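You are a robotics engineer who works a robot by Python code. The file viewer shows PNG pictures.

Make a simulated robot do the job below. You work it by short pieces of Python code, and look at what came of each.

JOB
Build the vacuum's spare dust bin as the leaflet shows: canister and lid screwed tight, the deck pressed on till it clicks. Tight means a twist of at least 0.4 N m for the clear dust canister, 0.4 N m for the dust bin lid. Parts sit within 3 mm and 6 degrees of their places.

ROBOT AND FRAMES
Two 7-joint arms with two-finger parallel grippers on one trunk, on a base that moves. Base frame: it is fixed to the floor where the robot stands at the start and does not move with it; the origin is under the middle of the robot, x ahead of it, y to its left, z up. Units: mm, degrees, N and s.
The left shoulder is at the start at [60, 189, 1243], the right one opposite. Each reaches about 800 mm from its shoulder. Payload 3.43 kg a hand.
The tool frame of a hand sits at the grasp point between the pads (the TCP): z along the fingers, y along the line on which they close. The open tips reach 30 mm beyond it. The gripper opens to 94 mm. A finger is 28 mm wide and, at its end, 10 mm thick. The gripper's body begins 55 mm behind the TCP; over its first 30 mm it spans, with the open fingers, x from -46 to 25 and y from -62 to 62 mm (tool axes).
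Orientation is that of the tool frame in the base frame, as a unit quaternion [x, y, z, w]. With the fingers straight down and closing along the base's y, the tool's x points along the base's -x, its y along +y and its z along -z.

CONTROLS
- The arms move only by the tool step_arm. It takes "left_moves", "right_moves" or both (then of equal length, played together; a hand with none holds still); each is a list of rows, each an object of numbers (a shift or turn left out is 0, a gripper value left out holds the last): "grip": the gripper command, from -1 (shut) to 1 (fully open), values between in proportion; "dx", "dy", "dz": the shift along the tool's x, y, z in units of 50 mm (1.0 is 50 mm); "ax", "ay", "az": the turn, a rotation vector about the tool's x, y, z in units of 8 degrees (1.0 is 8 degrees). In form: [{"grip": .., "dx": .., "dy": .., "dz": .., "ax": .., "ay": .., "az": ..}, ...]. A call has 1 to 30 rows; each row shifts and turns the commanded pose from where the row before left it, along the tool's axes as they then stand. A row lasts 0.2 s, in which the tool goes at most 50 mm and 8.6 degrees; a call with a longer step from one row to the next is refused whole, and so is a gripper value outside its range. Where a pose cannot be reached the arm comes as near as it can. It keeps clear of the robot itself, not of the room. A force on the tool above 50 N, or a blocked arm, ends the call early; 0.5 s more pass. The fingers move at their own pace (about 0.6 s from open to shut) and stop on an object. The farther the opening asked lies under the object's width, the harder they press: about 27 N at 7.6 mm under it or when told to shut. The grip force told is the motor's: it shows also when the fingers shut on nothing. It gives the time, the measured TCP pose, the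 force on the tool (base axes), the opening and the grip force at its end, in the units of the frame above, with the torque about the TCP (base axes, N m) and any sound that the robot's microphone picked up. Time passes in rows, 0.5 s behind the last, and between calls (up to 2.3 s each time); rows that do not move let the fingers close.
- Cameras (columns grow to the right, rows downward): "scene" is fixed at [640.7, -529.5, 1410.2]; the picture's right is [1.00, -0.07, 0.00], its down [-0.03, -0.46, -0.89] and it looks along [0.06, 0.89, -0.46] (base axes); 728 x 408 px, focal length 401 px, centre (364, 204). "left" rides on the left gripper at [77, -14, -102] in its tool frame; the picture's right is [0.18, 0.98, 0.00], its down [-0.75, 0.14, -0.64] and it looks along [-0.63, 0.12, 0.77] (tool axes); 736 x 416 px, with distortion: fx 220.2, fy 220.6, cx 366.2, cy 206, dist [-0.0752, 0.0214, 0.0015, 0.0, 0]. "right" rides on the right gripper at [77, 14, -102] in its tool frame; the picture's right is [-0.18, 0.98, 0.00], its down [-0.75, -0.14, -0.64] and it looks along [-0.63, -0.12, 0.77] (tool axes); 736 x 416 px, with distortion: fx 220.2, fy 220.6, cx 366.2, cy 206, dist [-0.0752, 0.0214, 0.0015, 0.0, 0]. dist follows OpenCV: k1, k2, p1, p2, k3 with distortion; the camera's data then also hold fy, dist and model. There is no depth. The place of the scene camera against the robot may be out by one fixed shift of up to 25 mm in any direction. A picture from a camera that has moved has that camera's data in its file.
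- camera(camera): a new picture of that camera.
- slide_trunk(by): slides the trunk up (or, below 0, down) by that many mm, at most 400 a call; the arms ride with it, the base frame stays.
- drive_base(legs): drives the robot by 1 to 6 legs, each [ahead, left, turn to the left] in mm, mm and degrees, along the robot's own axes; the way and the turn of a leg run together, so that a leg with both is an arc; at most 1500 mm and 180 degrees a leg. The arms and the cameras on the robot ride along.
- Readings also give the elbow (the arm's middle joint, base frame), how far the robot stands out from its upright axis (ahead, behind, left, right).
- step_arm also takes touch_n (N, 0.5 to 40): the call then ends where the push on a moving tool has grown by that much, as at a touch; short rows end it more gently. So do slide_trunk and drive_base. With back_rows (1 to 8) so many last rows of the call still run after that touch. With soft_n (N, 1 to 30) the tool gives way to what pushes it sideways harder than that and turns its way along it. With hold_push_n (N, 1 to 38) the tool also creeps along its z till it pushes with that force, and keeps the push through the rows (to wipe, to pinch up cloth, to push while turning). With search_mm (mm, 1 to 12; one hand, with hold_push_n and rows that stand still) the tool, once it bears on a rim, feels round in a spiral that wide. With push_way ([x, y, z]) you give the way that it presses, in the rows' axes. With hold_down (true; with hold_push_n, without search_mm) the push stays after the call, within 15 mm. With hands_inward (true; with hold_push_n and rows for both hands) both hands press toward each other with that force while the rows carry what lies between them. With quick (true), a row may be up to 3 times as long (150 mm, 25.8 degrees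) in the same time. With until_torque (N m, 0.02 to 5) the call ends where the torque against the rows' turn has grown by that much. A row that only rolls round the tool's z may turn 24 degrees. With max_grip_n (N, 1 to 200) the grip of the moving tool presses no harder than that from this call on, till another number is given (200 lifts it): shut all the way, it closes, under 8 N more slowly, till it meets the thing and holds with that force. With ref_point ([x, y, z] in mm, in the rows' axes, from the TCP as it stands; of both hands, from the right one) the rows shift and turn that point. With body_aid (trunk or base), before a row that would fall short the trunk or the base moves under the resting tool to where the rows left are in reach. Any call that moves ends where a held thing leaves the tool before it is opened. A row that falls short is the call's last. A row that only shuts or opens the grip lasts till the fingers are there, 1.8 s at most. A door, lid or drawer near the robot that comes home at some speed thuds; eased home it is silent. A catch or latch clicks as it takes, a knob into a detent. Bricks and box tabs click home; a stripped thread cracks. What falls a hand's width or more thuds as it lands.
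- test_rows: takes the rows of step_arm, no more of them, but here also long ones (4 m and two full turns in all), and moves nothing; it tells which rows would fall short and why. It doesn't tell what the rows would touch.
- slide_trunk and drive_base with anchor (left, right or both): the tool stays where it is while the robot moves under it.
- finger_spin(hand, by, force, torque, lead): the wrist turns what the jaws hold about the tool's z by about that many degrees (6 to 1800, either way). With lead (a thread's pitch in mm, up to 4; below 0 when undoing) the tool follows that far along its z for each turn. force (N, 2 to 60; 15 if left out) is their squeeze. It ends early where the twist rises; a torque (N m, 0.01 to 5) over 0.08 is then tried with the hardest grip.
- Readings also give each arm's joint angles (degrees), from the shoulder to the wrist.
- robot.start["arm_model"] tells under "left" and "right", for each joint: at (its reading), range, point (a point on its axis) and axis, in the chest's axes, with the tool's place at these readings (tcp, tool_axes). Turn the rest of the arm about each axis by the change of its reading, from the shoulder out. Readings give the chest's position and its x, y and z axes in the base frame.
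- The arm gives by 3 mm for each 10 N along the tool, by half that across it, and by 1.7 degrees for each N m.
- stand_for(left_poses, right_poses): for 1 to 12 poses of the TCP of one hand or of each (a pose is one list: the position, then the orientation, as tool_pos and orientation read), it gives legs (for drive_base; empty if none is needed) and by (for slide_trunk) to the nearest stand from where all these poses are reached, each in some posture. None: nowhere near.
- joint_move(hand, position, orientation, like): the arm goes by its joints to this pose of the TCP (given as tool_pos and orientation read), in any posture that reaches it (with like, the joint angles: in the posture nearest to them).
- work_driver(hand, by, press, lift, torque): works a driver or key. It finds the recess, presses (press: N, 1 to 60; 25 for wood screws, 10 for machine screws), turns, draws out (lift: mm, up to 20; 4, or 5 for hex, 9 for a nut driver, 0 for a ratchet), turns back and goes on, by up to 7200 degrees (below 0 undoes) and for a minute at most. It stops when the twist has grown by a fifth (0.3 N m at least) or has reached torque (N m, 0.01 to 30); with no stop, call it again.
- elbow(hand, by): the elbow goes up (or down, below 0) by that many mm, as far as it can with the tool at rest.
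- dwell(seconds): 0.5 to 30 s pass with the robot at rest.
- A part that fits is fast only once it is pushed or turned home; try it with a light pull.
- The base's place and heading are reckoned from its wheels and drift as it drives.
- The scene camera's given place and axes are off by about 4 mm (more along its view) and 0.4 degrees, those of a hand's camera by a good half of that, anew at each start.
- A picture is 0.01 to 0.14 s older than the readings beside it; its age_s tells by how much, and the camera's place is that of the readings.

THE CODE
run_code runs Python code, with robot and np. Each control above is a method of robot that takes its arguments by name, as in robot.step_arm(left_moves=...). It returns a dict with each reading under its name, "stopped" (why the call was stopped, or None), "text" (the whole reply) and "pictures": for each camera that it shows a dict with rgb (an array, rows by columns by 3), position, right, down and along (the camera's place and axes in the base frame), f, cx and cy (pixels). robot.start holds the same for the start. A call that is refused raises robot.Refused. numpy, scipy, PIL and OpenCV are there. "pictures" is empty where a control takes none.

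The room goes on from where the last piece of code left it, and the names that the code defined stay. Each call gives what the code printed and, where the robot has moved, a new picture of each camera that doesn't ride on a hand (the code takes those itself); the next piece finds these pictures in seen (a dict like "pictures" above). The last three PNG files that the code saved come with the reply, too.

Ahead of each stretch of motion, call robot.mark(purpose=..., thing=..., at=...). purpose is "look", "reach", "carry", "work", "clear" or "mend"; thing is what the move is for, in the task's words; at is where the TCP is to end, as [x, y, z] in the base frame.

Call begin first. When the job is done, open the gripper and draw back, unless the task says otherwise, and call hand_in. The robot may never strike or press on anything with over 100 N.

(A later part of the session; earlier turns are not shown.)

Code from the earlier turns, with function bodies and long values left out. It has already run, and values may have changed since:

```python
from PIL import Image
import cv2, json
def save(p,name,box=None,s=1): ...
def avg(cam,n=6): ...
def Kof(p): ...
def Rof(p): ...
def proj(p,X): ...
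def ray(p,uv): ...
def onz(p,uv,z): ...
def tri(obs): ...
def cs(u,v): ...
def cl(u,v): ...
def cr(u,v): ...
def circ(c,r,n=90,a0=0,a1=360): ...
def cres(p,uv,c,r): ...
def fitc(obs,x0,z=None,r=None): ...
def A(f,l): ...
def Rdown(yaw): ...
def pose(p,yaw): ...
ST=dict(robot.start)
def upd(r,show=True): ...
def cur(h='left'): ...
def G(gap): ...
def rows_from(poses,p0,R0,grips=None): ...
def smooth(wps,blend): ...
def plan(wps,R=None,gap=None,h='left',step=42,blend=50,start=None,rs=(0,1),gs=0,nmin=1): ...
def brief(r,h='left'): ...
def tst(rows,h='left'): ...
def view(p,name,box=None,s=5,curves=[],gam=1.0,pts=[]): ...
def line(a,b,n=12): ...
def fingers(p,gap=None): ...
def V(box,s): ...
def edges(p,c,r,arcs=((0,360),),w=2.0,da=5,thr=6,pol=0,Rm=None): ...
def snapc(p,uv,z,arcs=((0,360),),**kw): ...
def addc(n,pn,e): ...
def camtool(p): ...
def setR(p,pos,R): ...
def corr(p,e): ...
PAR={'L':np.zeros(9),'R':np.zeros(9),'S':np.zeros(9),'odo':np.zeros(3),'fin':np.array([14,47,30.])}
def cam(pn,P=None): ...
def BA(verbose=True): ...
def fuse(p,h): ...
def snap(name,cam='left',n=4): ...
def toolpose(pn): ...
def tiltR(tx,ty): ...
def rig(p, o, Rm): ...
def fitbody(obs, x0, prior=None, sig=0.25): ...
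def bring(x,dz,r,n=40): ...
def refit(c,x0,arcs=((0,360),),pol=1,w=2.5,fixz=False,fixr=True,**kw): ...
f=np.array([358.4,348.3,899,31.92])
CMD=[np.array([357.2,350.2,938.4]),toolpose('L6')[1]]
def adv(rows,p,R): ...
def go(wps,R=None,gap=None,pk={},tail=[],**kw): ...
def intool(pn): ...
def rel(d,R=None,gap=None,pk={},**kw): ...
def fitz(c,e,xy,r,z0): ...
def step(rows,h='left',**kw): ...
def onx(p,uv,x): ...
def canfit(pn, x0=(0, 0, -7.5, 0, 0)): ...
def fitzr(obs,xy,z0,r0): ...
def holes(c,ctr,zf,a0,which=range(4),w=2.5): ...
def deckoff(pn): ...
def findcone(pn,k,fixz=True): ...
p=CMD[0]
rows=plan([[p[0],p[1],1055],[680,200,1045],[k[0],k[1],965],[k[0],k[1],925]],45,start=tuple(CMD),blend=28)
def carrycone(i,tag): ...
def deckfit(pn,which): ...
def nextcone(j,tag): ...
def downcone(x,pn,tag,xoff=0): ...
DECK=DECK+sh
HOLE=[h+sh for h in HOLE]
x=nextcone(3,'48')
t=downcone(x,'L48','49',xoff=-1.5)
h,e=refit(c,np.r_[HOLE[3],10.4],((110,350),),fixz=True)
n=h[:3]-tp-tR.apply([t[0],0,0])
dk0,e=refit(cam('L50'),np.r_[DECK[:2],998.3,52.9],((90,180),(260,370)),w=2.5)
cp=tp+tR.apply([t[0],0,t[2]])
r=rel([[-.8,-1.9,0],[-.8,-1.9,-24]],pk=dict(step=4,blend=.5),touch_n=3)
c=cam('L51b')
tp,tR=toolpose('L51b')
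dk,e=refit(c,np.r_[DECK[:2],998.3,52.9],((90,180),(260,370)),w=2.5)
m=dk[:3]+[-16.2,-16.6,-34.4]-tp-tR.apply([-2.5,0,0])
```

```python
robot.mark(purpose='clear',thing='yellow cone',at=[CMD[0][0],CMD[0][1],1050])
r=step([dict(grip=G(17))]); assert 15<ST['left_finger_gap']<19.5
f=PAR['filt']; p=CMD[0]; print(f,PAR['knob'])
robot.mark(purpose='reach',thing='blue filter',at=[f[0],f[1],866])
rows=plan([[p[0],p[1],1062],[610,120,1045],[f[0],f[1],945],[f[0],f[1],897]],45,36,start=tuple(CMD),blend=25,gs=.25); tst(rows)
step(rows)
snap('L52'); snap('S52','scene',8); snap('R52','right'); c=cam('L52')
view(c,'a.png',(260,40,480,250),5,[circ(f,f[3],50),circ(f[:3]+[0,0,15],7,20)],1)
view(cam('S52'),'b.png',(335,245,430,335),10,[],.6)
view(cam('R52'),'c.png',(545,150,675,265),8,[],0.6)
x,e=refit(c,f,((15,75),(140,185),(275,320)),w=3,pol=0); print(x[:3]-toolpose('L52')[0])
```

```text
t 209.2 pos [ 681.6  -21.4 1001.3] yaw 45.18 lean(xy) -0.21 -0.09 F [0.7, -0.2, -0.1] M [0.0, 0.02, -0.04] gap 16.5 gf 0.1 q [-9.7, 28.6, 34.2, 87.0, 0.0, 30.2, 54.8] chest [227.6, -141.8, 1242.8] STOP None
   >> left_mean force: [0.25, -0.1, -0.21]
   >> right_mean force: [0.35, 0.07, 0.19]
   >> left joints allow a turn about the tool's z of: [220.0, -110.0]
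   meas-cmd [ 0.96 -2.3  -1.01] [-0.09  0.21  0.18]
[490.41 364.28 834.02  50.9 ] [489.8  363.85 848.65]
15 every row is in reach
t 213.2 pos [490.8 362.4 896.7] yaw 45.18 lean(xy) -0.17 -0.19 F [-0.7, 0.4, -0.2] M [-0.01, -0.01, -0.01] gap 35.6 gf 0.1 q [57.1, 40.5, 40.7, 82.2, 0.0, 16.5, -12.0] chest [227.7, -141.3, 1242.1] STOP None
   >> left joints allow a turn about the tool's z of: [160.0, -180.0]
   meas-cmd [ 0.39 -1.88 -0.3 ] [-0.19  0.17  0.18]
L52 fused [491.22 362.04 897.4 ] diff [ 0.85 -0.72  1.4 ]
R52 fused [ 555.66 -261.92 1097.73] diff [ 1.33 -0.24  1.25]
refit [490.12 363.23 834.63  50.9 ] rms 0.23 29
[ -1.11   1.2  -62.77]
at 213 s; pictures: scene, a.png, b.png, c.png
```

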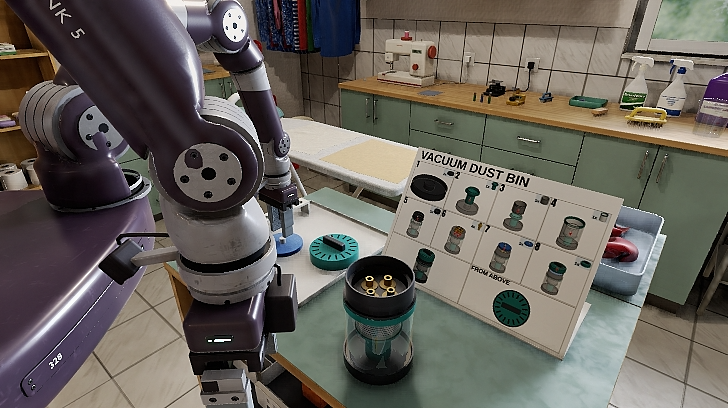

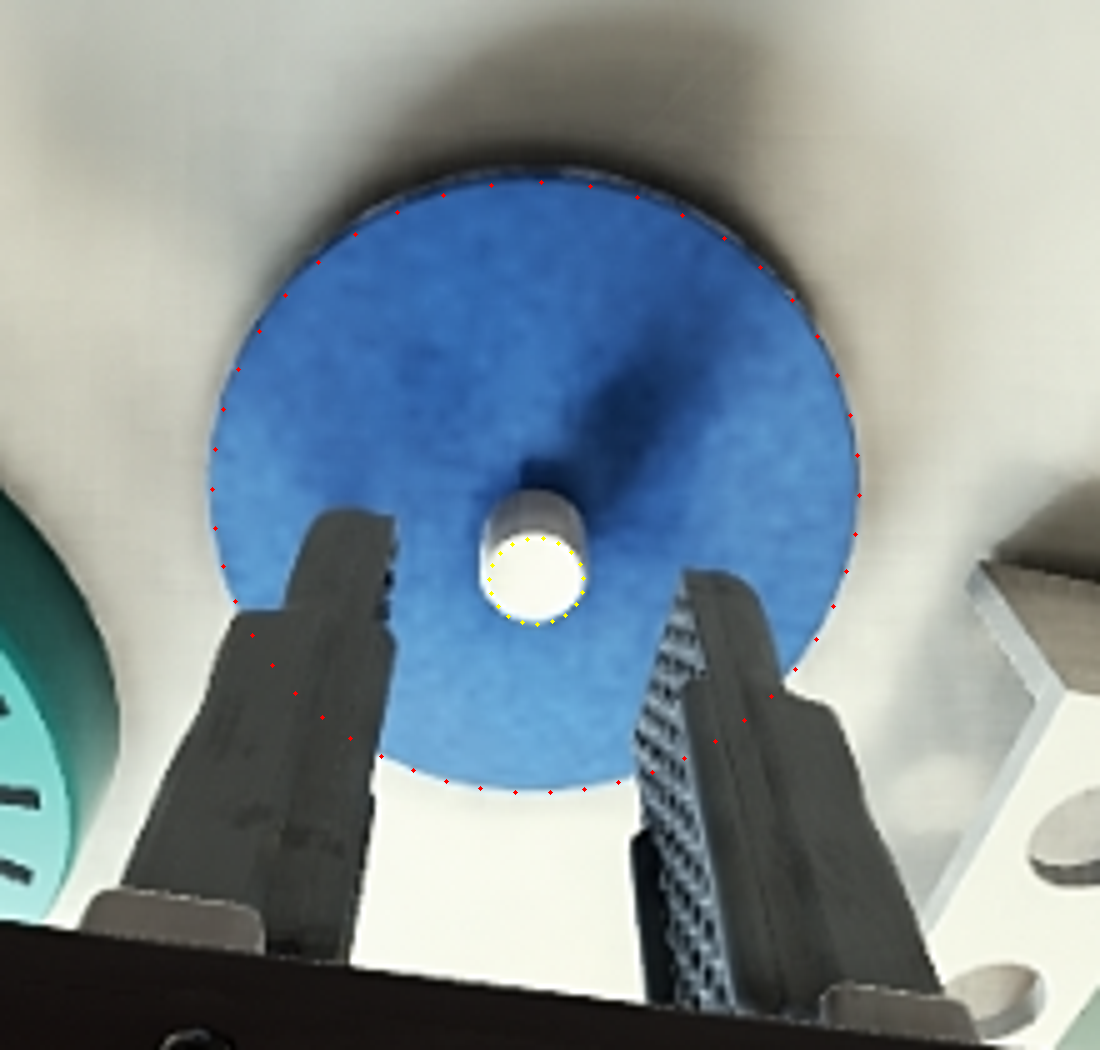

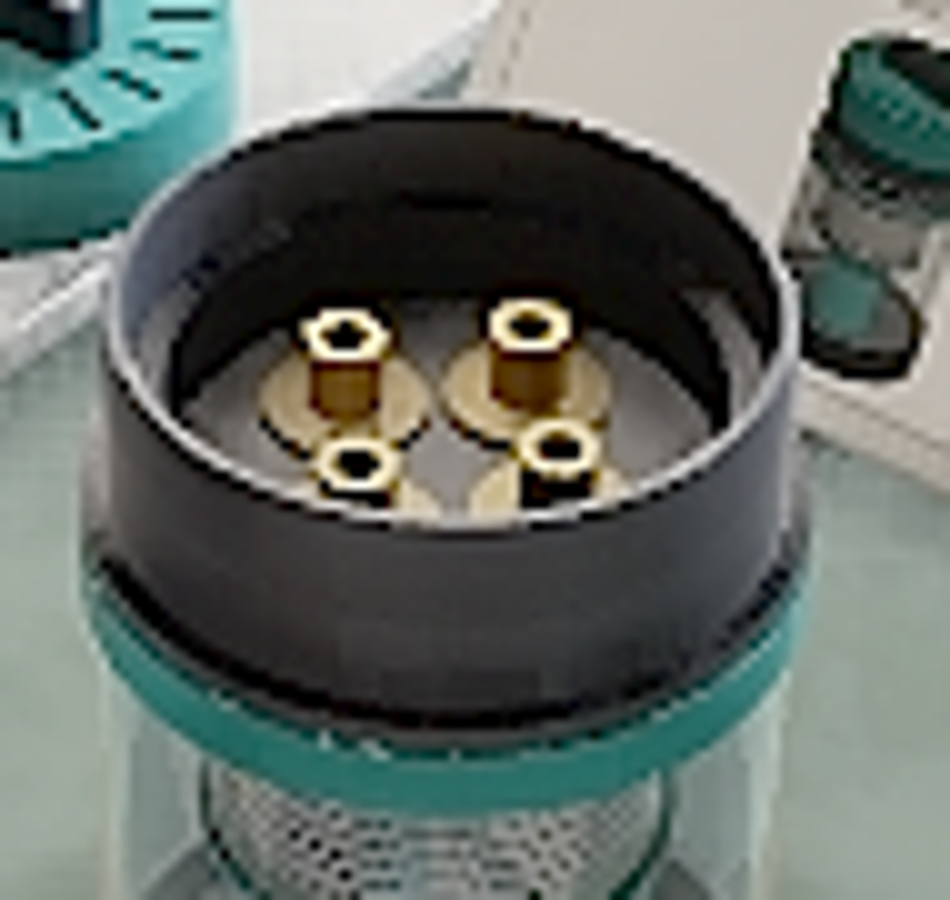

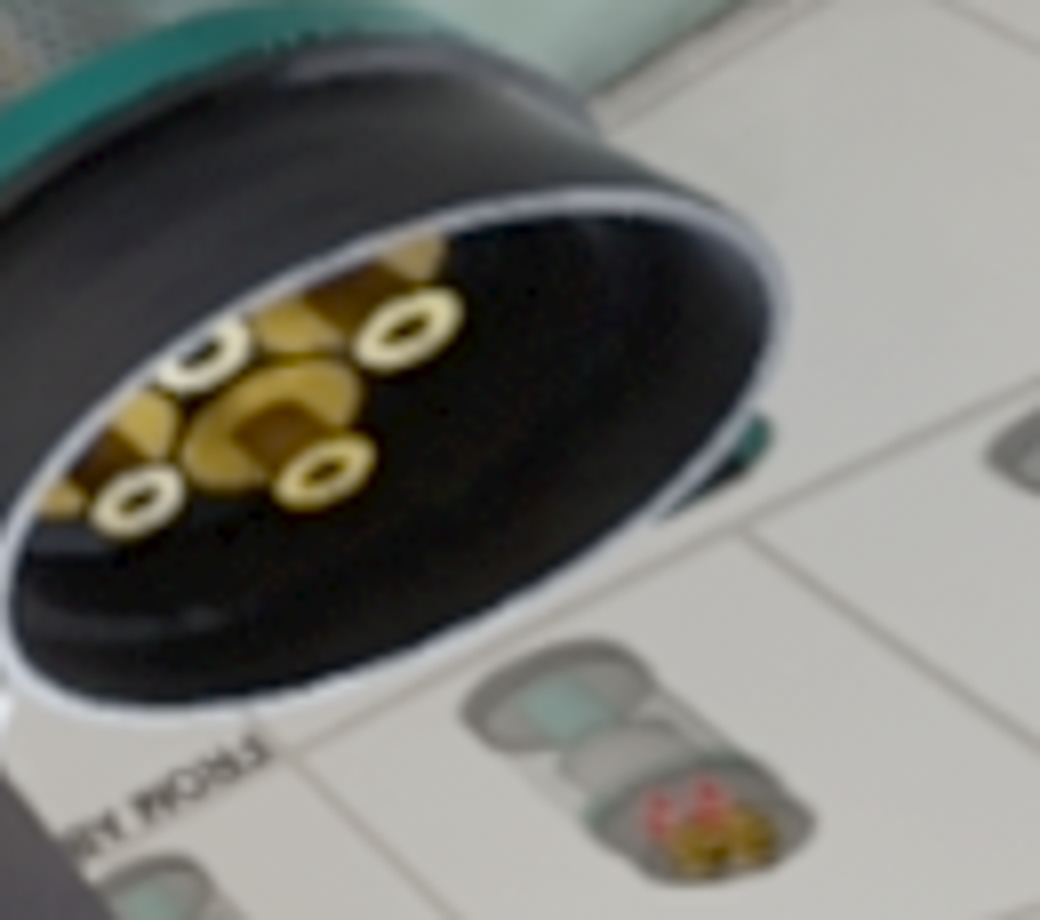

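```python
vs=V((335,245),10); vr=V((545,150),8)
P=np.array([tri([(cam('S52'),vs(*a)),(cam('R52'),vr(*b))])[0] for a,b in (((560,447),(410,328)),((531,326),(325,471)),((345,336),(137,502)),((358,462),(203,355)))])
print(P,np.linalg.norm(P-P.mean(0),axis=1))
assert np.ptp(P[:,2])<2.5
n=x[:3]-toolpose('L52')[0]
r=rel([[n[0],n[1],-12],[n[0],n[1],n[2]+32.5]],pk=dict(step=14),touch_n=4)
snap('L53'); c=cam('L53'); x,e=refit(c,x,((25,65),(150,190),(275,310)),w=3,pol=0); tp,tR=toolpose('L53'); tf=tR.inv().apply(x[:3]-tp); print(tf)
assert np.linalg.norm(tf[:2])<2.5 and r['stopped'] is None and len(e)>15
r=step([dict(grip=-1)]); assert 10<ST['left_finger_gap']<17
robot.mark(purpose='carry',thing='blue filter',at=[700,-1,1026])
p=CMD[0]
rows=plan([[p[0],p[1],935],[625,130,1080],[699,-.3,1080],[699,-.3,1057]],45,start=tuple(CMD),blend=25); tst(rows)
step(rows)
snap('L54'); snap('S54','scene'); snap('R54','right'); c=cam('L54')
view(c,'a.png',(260,30,480,250),6,[circ([699.7,-1,998.7],55.1,60)],.7)
view(cam('S54'),'b.png',(335,225,430,335),10,[],.6)
view(cam('R54'),'c.png',(545,150,695,275),8,[],0.6)
```

```text
[[ 729.4    65.33  924.46]
 [ 717.26   16.26  977.65]
 [ 680.39  -49.42 1018.94]
 [ 685.84  -16.92  977.72]] [83.63 19.   72.89 27.23]
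Traceback (most recent call last):
  File "code72", line 5, in <module>
    assert np.ptp(P[:,2])<2.5
           ^^^^^^^^^^^^^^^^^^
AssertionError
at 213 s; pictures: none, as the robot has not moved
```

```python
P=np.array([tri([(cam('S52'),vs(*a)),(cam('R52'),vr(*b))])[0] for a,b in (((560,447),(137,502)),((531,326),(325,471)),((345,336),(410,328)),((358,462),(203,355)))])
print(P,np.linalg.norm(P-P.mean(0),axis=1))
print(onz(cam('S52'),A(vs,[(560,447),(531,326),(345,336),(358,462)]),978))
assert np.ptp(P[:,2])<2.5
n=x[:3]-toolpose('L52')[0]
r=rel([[n[0],n[1],-12],[n[0],n[1],n[2]+32.5]],pk=dict(step=14),touch_n=4)
snap('L53'); c=cam('L53'); x,e=refit(c,x,((25,65),(150,190),(275,310)),w=3,pol=0); tp,tR=toolpose('L53'); tf=tR.inv().apply(x[:3]-tp); print(tf)
assert np.linalg.norm(tf[:2])<2.5 and r['stopped'] is None and len(e)>15
r=step([dict(grip=-1)]); assert 10<ST['left_finger_gap']<17
robot.mark(purpose='carry',thing='blue filter',at=[700,-1,1026])
p=CMD[0]
rows=plan([[p[0],p[1],935],[625,130,1080],[699,-.3,1080],[699,-.3,1057]],45,start=tuple(CMD),blend=25); tst(rows)
step(rows)
snap('L54'); snap('S54','scene'); snap('R54','right'); c=cam('L54')
view(c,'a.png',(260,30,480,250),6,[circ([699.7,-1,998.7],55.1,60)],.7)
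view(cam('S54'),'b.png',(335,225,430,335),10,[],.6)
view(cam('R54'),'c.png',(545,150,695,275),8,[],0.6)
```

```text
[[718.14 -15.94 978.28]
 [717.26  16.26 977.65]
 [686.23  16.18 977.35]
 [685.84 -16.92 977.72]] [22.71 22.47 22.58 23.23]
[[717.94 -17.2  978.  ]
 [716.99  14.17 978.  ]
 [685.99  13.48 978.  ]
 [685.61 -18.82 978.  ]]
t 214.8 pos [488.5 365.5 865.5] yaw 45.18 lean(xy) -0.17 -0.19 F [0.6, -0.1, 0.4] M [-0.04, 0.0, -0.02] gap 35.6 gf 0.0 q [57.5, 46.2, 41.0, 78.3, 0.1, 14.5, -12.5] chest [227.8, -141.3, 1242.1] STOP None
   >> left joints allow a turn about the tool's z of: [160.0, -180.0]
   meas-cmd [-0.8   0.03 -1.23] [-0.19  0.17  0.18]
L53 fused [489.11 364.88 866.17] diff [ 1.21 -1.24  1.34]
refit [490.29 364.94 833.76  50.9 ] rms 0.30 23
[-0.91 -0.77 32.41]
t 215.4 pos [488.2 365.6 865.7] yaw 45.18 lean(xy) -0.17 -0.19 F [0.4, 0.6, 1.1] M [0.01, -0.03, -0.02] gap 14.7 gf 27.2 q [57.6, 46.2, 41.0, 78.3, 0.0, 14.6, -12.5] chest [227.7, -141.4, 1242.1] STOP None
   >> left_mean force: [0.14, 0.18, 0.72]
   >> right_mean force: [0.33, 0.17, -0.05]
   >> left joints allow a turn about the tool's z of: [160.0, -180.0]
   meas-cmd [-1.1   0.13 -1.03] [-0.19  0.17  0.18]
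15 every row is in reach
t 218.8 pos [ 699.    -1.7 1059.5] yaw 45.28 lean(xy) -0.17 -0.19 F [-0.1, 0.0, -0.9] M [0.02, -0.04, 0.03] gap 14.7 gf 26.7 q [-6.8, 24.9, 29.3, 86.5, 0.2, 39.4, 51.7] chest [227.4, -142.3, 1242.7] STOP None
   >> left joints allow a turn about the tool's z of: [220.0, -120.0]
   meas-cmd [ 0.  -1.4  2.5] [-0.19  0.17  0.28]
L54 fused [ 699.87   -2.37 1058.24] diff [ 1.74 -1.33 -2.51]
R54 fused [ 555.85 -261.87 1098.12] diff [0.9  0.46 1.03]
at 219 s; pictures: scene, a.png, b.png, c.png
```

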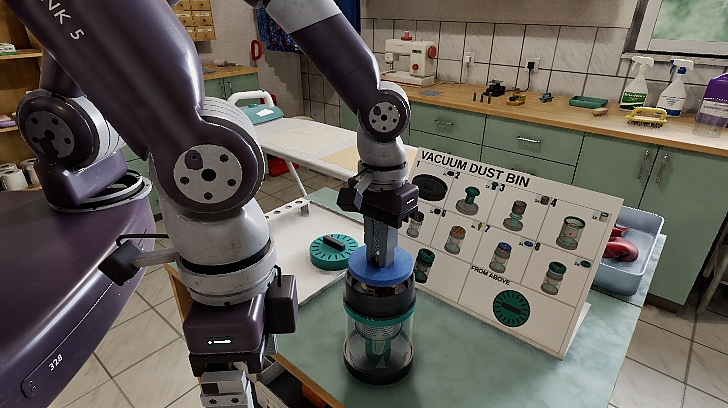

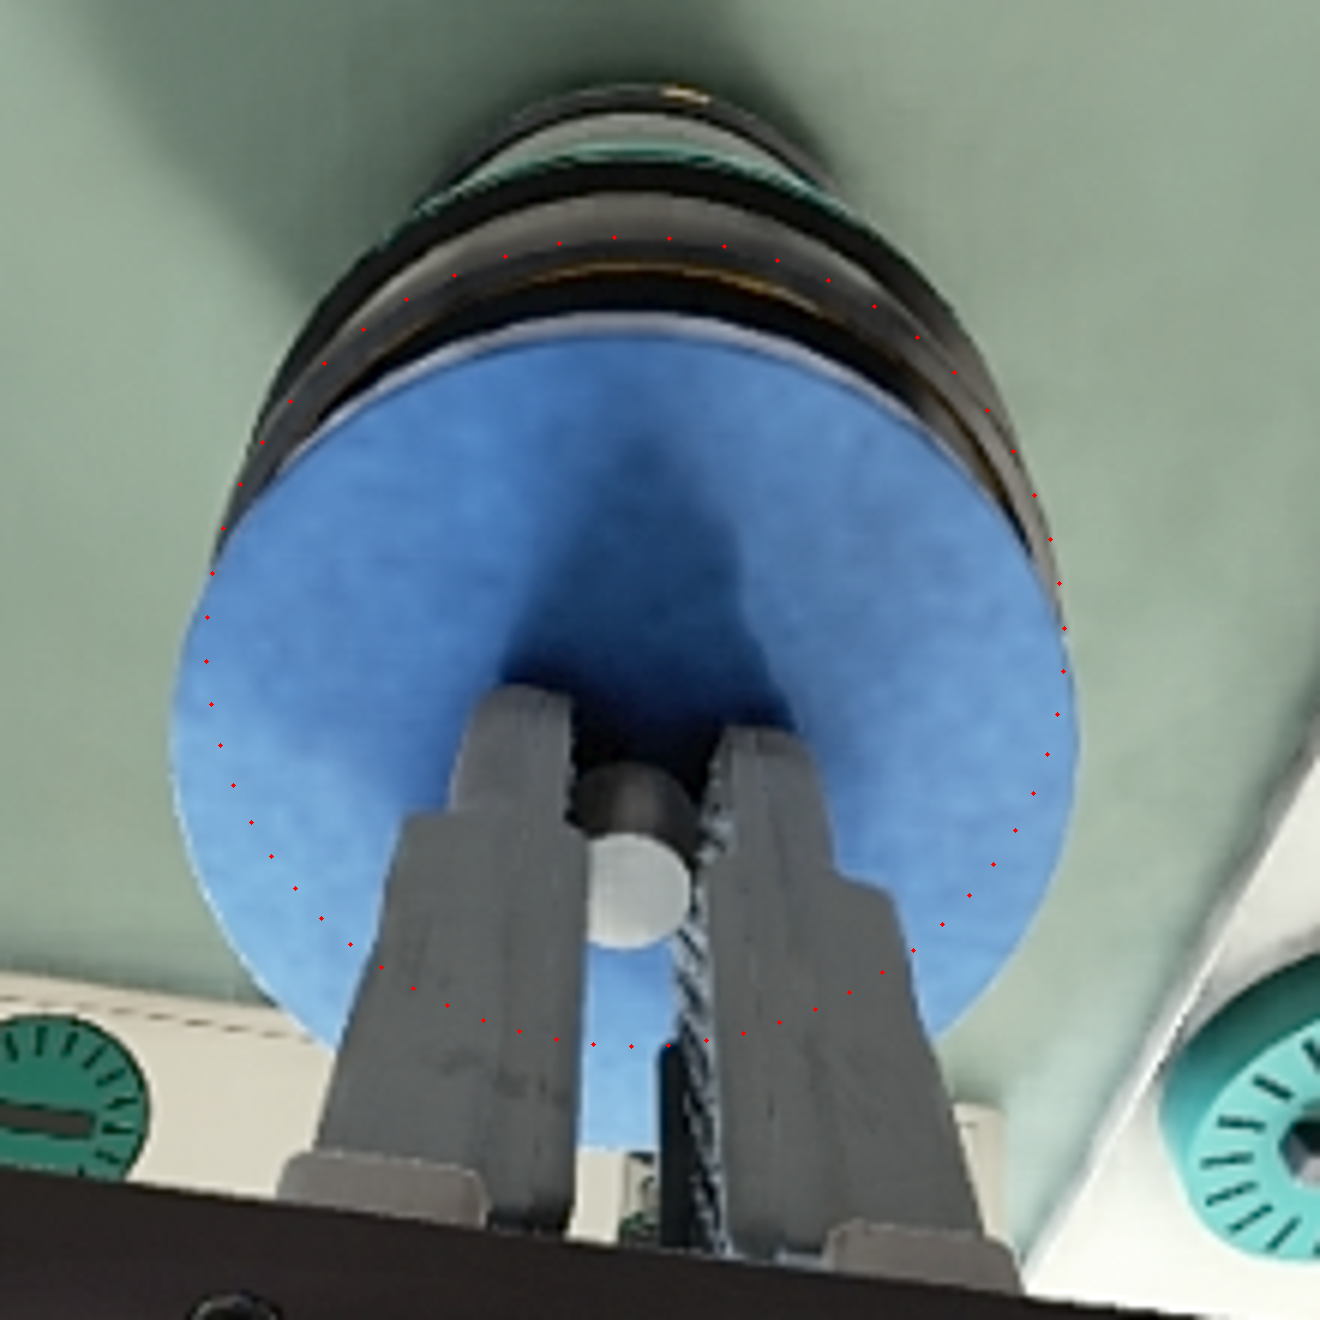

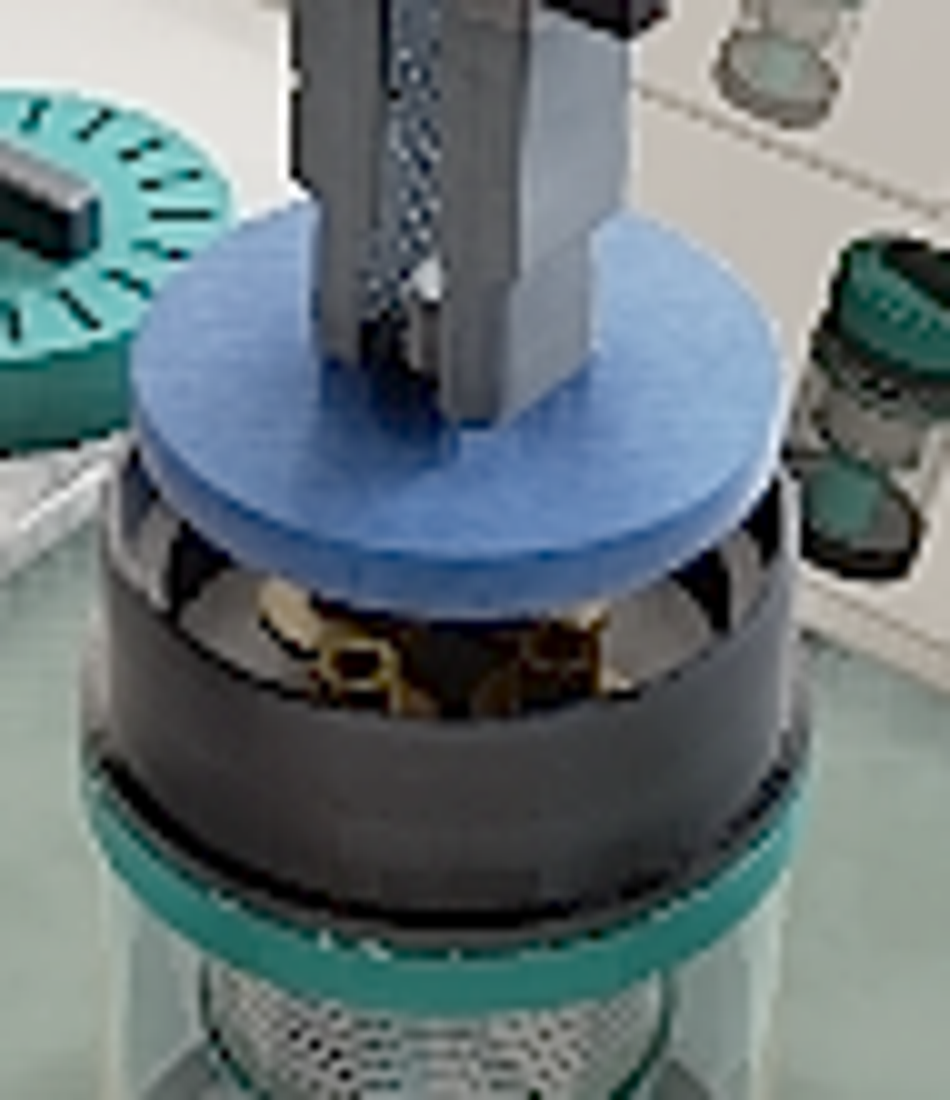

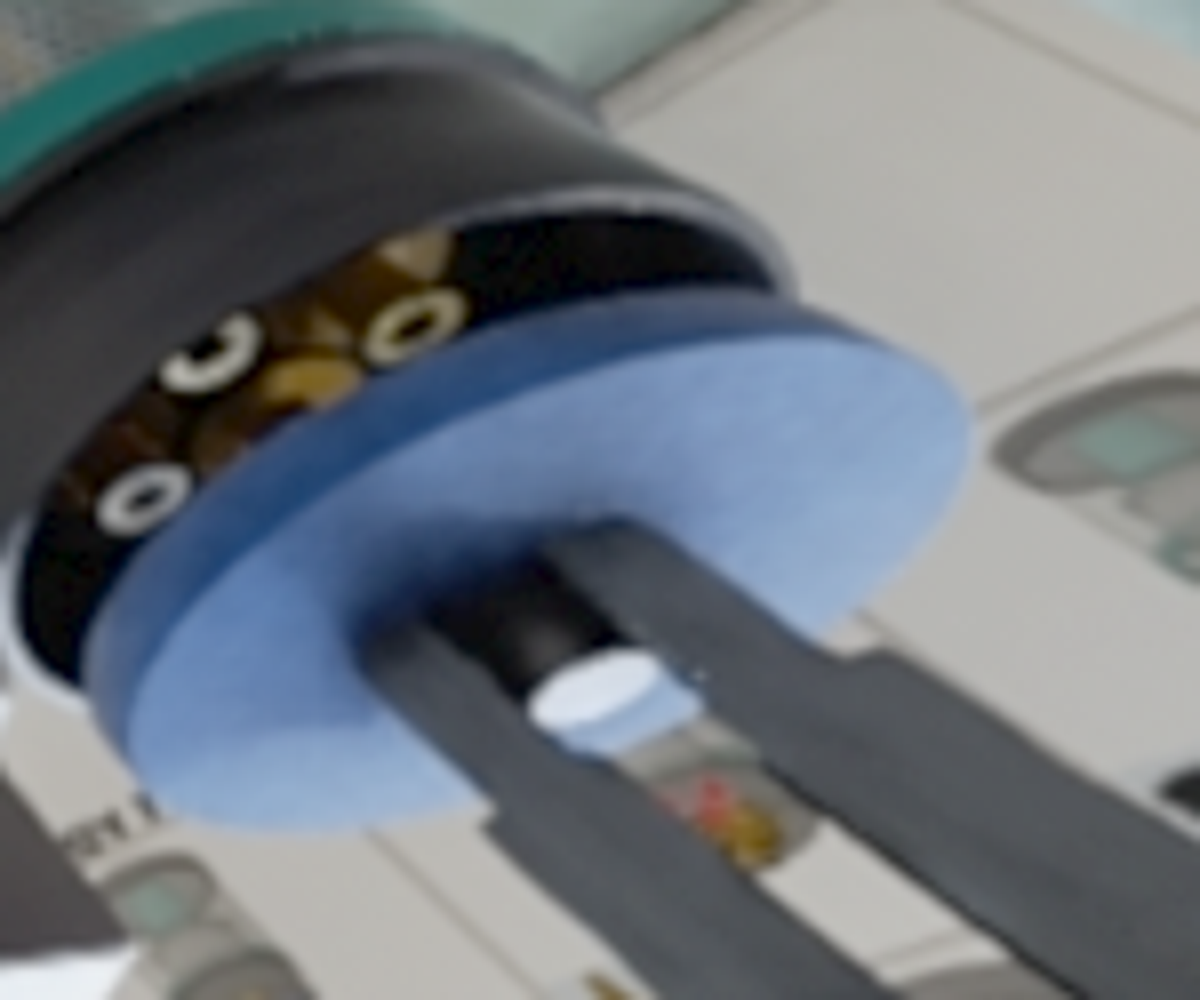

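```python
tp,tR=toolpose('L54')
xf,e=refit(c,np.r_[tp+[.6,.6,-32.4],50.9],((90,160),(300,370)),w=2.5,pol=0,fixz=True)
dk=np.array([699.7,-1,998.3])
e1=edges(c,dk,55.1,((160,182),(283,300)),pol=1,w=2,da=3); e2=edges(c,dk-[0,0,34.6],55.1,((210,262),),pol=-1,w=2,da=3); e3=edges(c,dk-[0,0,34.6],60.08,((185,205),(265,283)),pol=1,w=2,da=3)
xd=fitbody([(c,e1,0,55.1),(c,e2,-34.6,55.1),(c,e3,-34.6,60.08)],np.r_[dk,0,0],prior=(np.r_[dk,0,0],np.array([9,9,.3,.05,.05])))
print('need',xd[:3]-xf[:3])
s=cam('S54'); v=V((335,225),10)
print('scene filter',fitc([(s,A(v,[(131,380),(170,275),(260,213),(650,215),(745,285),(780,385),(720,485),(590,545),(460,557),(300,530),(175,460)]))],[702,-2,1024,51],z=xf[2]-1.5))
print('scene deck',refit(cam('S52'),[701.7,-2,997,52.9],((-20,70),(110,200),(230,310)),w=1.5,fixz=True,fixr=False)[0])
```

```text
refit [ 700.96   -1.54 1025.84   50.9 ] rms 0.26 24
body [699.54  -1.48 998.3   -0.02  -0.02] +- [0.08 0.08 0.26 0.06 0.05] rms [0.44, 0.2, 0.62]
need [ -1.41   0.06 -27.54]
scene filter (array([ 701.94,   -2.07, 1024.34,   51.08]), np.float64(0.19006809824379944))
refit [701.56  -1.66 997.    52.77] rms 0.22 51
scene deck [701.56  -1.66 997.    52.77]
at 219 s; pictures: none, as the robot has not moved
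```

```python
r=rel([[-.9,.2,-6],[-.9,.2,-38]],pk=dict(step=5,blend=3),touch_n=3)
snap('L55'); snap('S55','scene'); c=cam('L55')
view(c,'a.png',(250,30,490,270),5,[circ([699.7,-1,998.7],55.1,60)],.7)
view(cam('S55'),'b.png',(335,225,430,335),9,[],.6)
l=PAR['lid']; print(l)
def topview(c,ctr,z,half=75,s=7,gam=.7):
    n=int(2*half*s); g=(np.arange(n)+.5)/s-half
    X,Y=np.meshgrid(ctr[0]+g,ctr[1]-g); uv=proj(c,np.c_[X.ravel(),Y.ravel(),np.full(n*n,z)]).astype(np.float32)
    im=cv2.remap(c['rgb'],uv[:,0].reshape(n,n),uv[:,1].reshape(n,n),cv2.INTER_CUBIC); im=(255*(im/255.)**gam).astype(np.uint8)
    for i in range(-half//10*10,half+1,10):
        for j in range(-half//10*10,half+1,10): cv2.circle(im,(int((i+half)*s),int((j+half)*s)),3 if i==j==0 else 1,(255,0,0),-1)
    return im
Image.fromarray(np.hstack([topview(cam(p),l,866,70,5) for p in('L1','S0')])).save('c.png')
```

```text
t 221.3 pos [ 696.6   -2.  1025.4] yaw 45.28 lean(xy) -0.17 -0.19 F [0.6, -0.4, -0.5] M [0.03, 0.02, -0.01] gap 14.7 gf 27.4 q [-6.6, 28.2, 31.2, 85.5, 0.2, 35.1, 51.5] chest [227.5, -142.6, 1242.6] STOP stopped in row 10 (left hand): the force on the tool changed by as much as was asked; the commanded pose now lies on the row's line, as far along as the tool got
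   >> left joints allow a turn about the tool's z of: [220.0, -120.0]
   >> stopped in row 10 (left hand): the force on the tool changed by as much as was asked; the commanded pose now lies on the row's line, as far along as the tool got
   CMD est [ 698.1    -0.1  1022.96]
L55 fused [ 697.88   -1.82 1025.75] diff [2.56 0.36 0.71]
[622.11 311.13 850.55  60.  ]
at 221 s; pictures: scene, a.png, b.png, c.png
```

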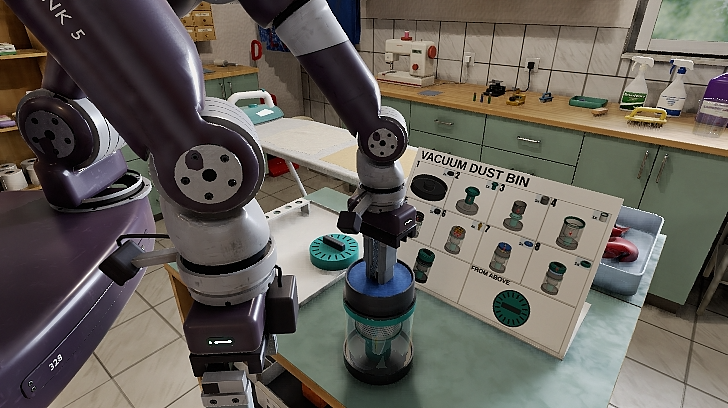

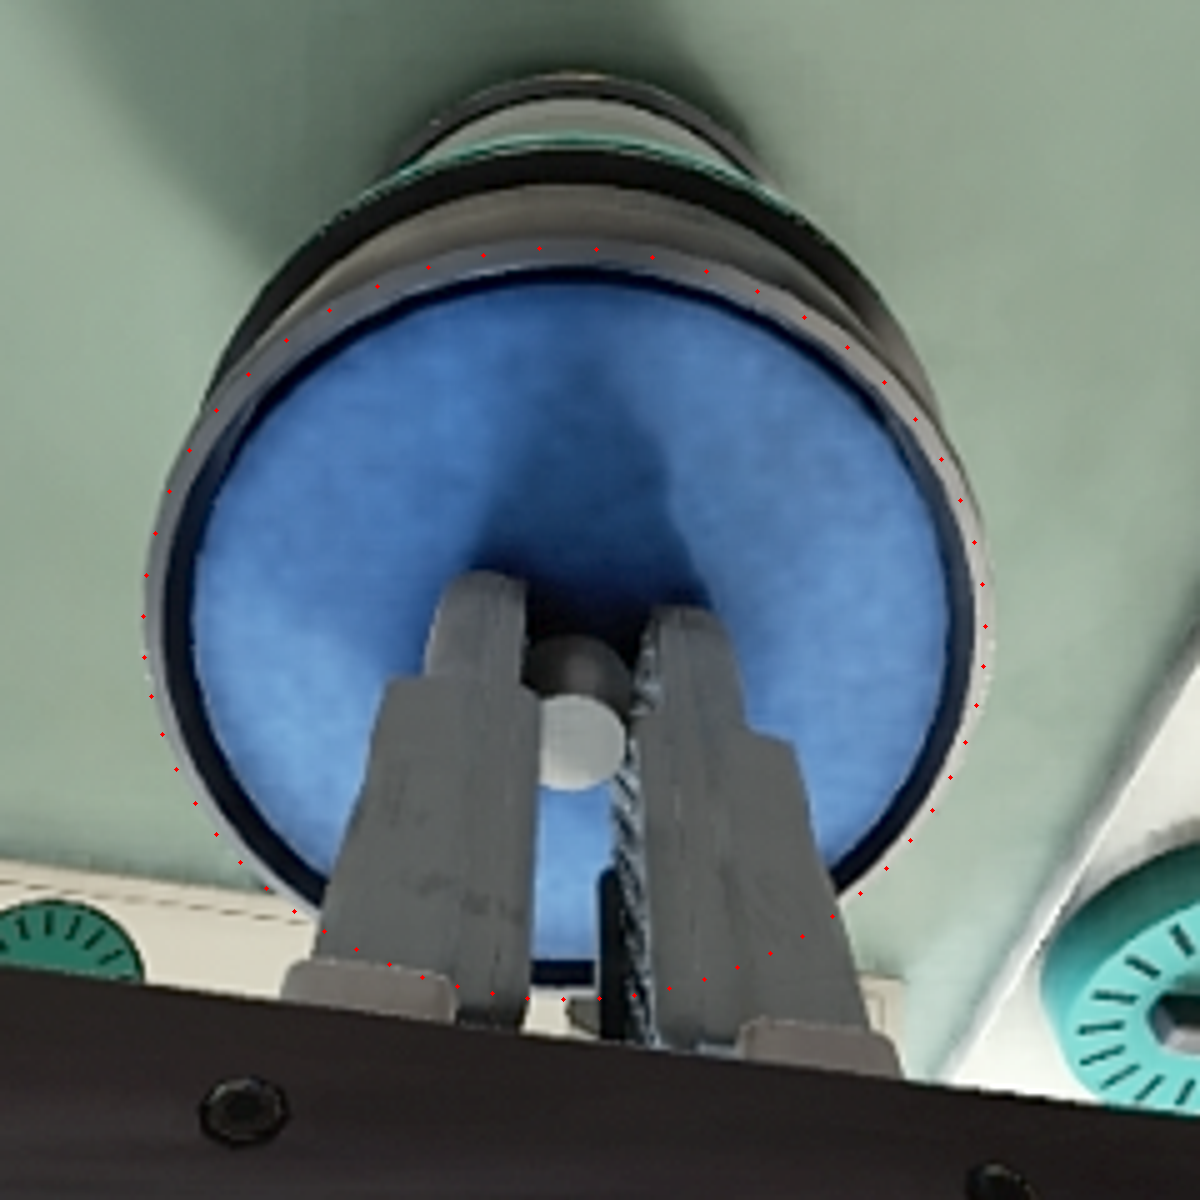

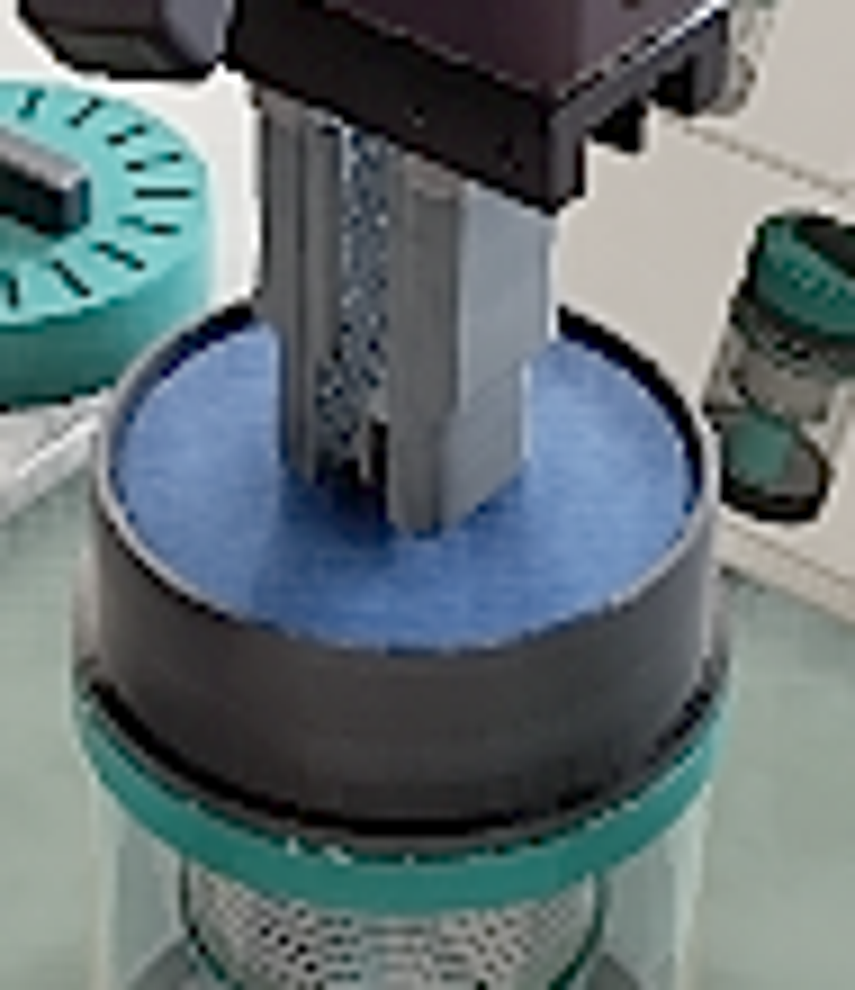

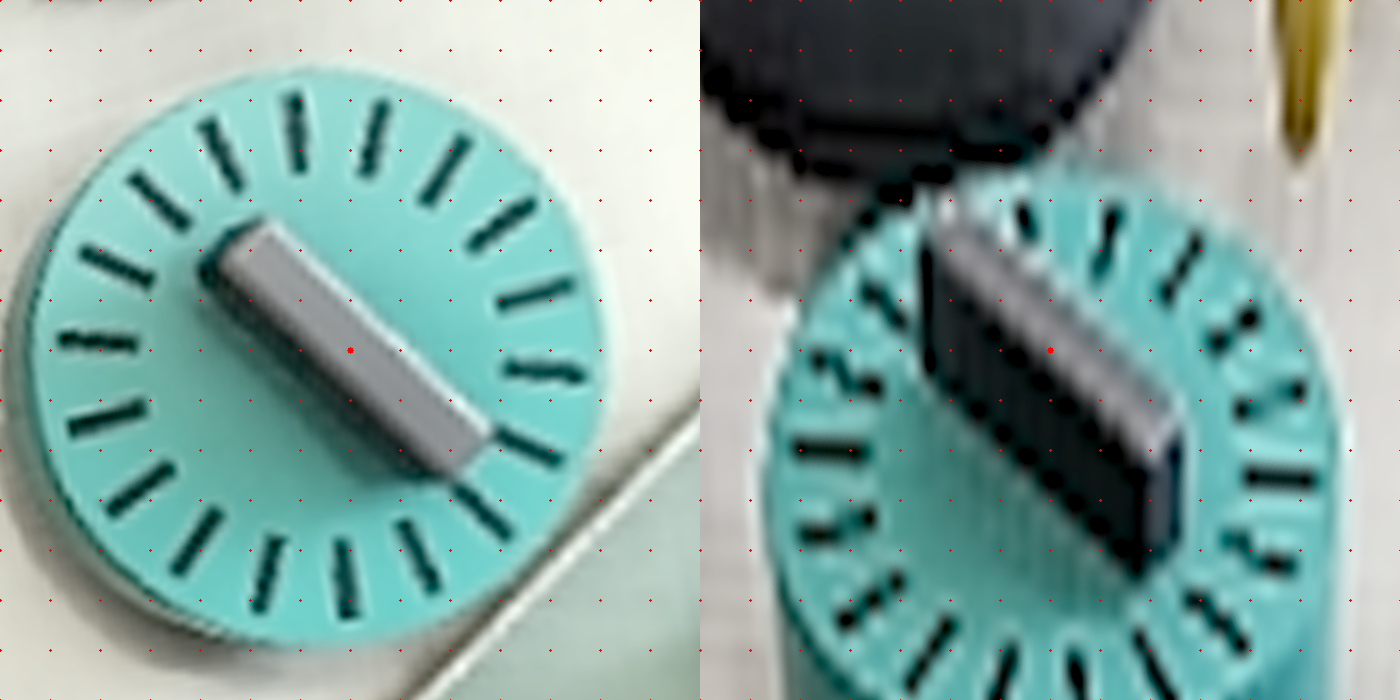

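```python
CMD[0][2]+=2
robot.mark(purpose='clear',thing='blue filter',at=[698,-1,1070])
r=step([dict(grip=G(36))])
p=CMD[0]
robot.mark(purpose='reach',thing='dust bin lid',at=[l[0],l[1],882])
rows=plan([[p[0],p[1],1075],[660,130,1060],[l[0],l[1],965],[l[0],l[1]+1,917]],136,start=tuple(CMD),blend=25,rs=(.08,.95)); tst(rows)
step(rows)
snap('L56'); snap('S56','scene',8); snap('R56','right'); c=cam('L56')
view(c,'a.png',(260,40,480,250),5,[circ(l,l[3],50)],1)
view(cam('S56'),'b.png',(335,245,430,335),9,[],.6)
x,e=refit(c,l,((100,150),(215,270),(0,70)),w=3,pol=0); print(x[:3]-toolpose('L56')[0])
Image.fromarray(topview(c,x,x[2]+18,50,8)).save('c.png')
```

```text
t 222.6 pos [ 698.5   -1.3 1025.1] yaw 45.28 lean(xy) -0.17 -0.19 F [-0.6, 0.4, -0.4] M [-0.02, -0.01, 0.06] gap 35.6 gf 0.1 q [-6.6, 28.2, 31.3, 85.7, 0.2, 34.9, 51.5] chest [227.2, -142.7, 1242.7] STOP None
   >> left_mean force: [0.0, 0.02, 0.07]
   >> right_mean force: [0.12, 0.28, 0.31]
   >> left joints allow a turn about the tool's z of: [220.0, -120.0]
   meas-cmd [ 0.4  -1.2   0.14] [-0.19  0.17  0.28]
15 every row is in reach
t 226.4 pos [621.6 311.2 917.3] yaw 136.06 lean(xy) 0.06 -0.15 F [-0.7, -0.2, 0.9] M [0.02, -0.02, -0.01] gap 35.6 gf 0.0 q [38.3, 45.2, 33.7, 75.1, 0.4, 25.9, 97.4] chest [227.4, -142.4, 1241.9] STOP None
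   >> left joints allow a turn about the tool's z of: [270.0, -70.0]
   meas-cmd [-0.51 -0.93  0.3 ] [-0.15 -0.06  0.06]
L56 fused [621.25 310.57 916.81] diff [-0.7  -1.26 -0.98]
R56 fused [ 554.83 -262.01 1097.23] diff [-0.33  0.19  0.46]
refit [621.34 311.43 850.24  60.  ] rms 0.35 32
[  0.09   0.85 -66.57]
at 226 s; pictures: scene, a.png, b.png, c.png
```

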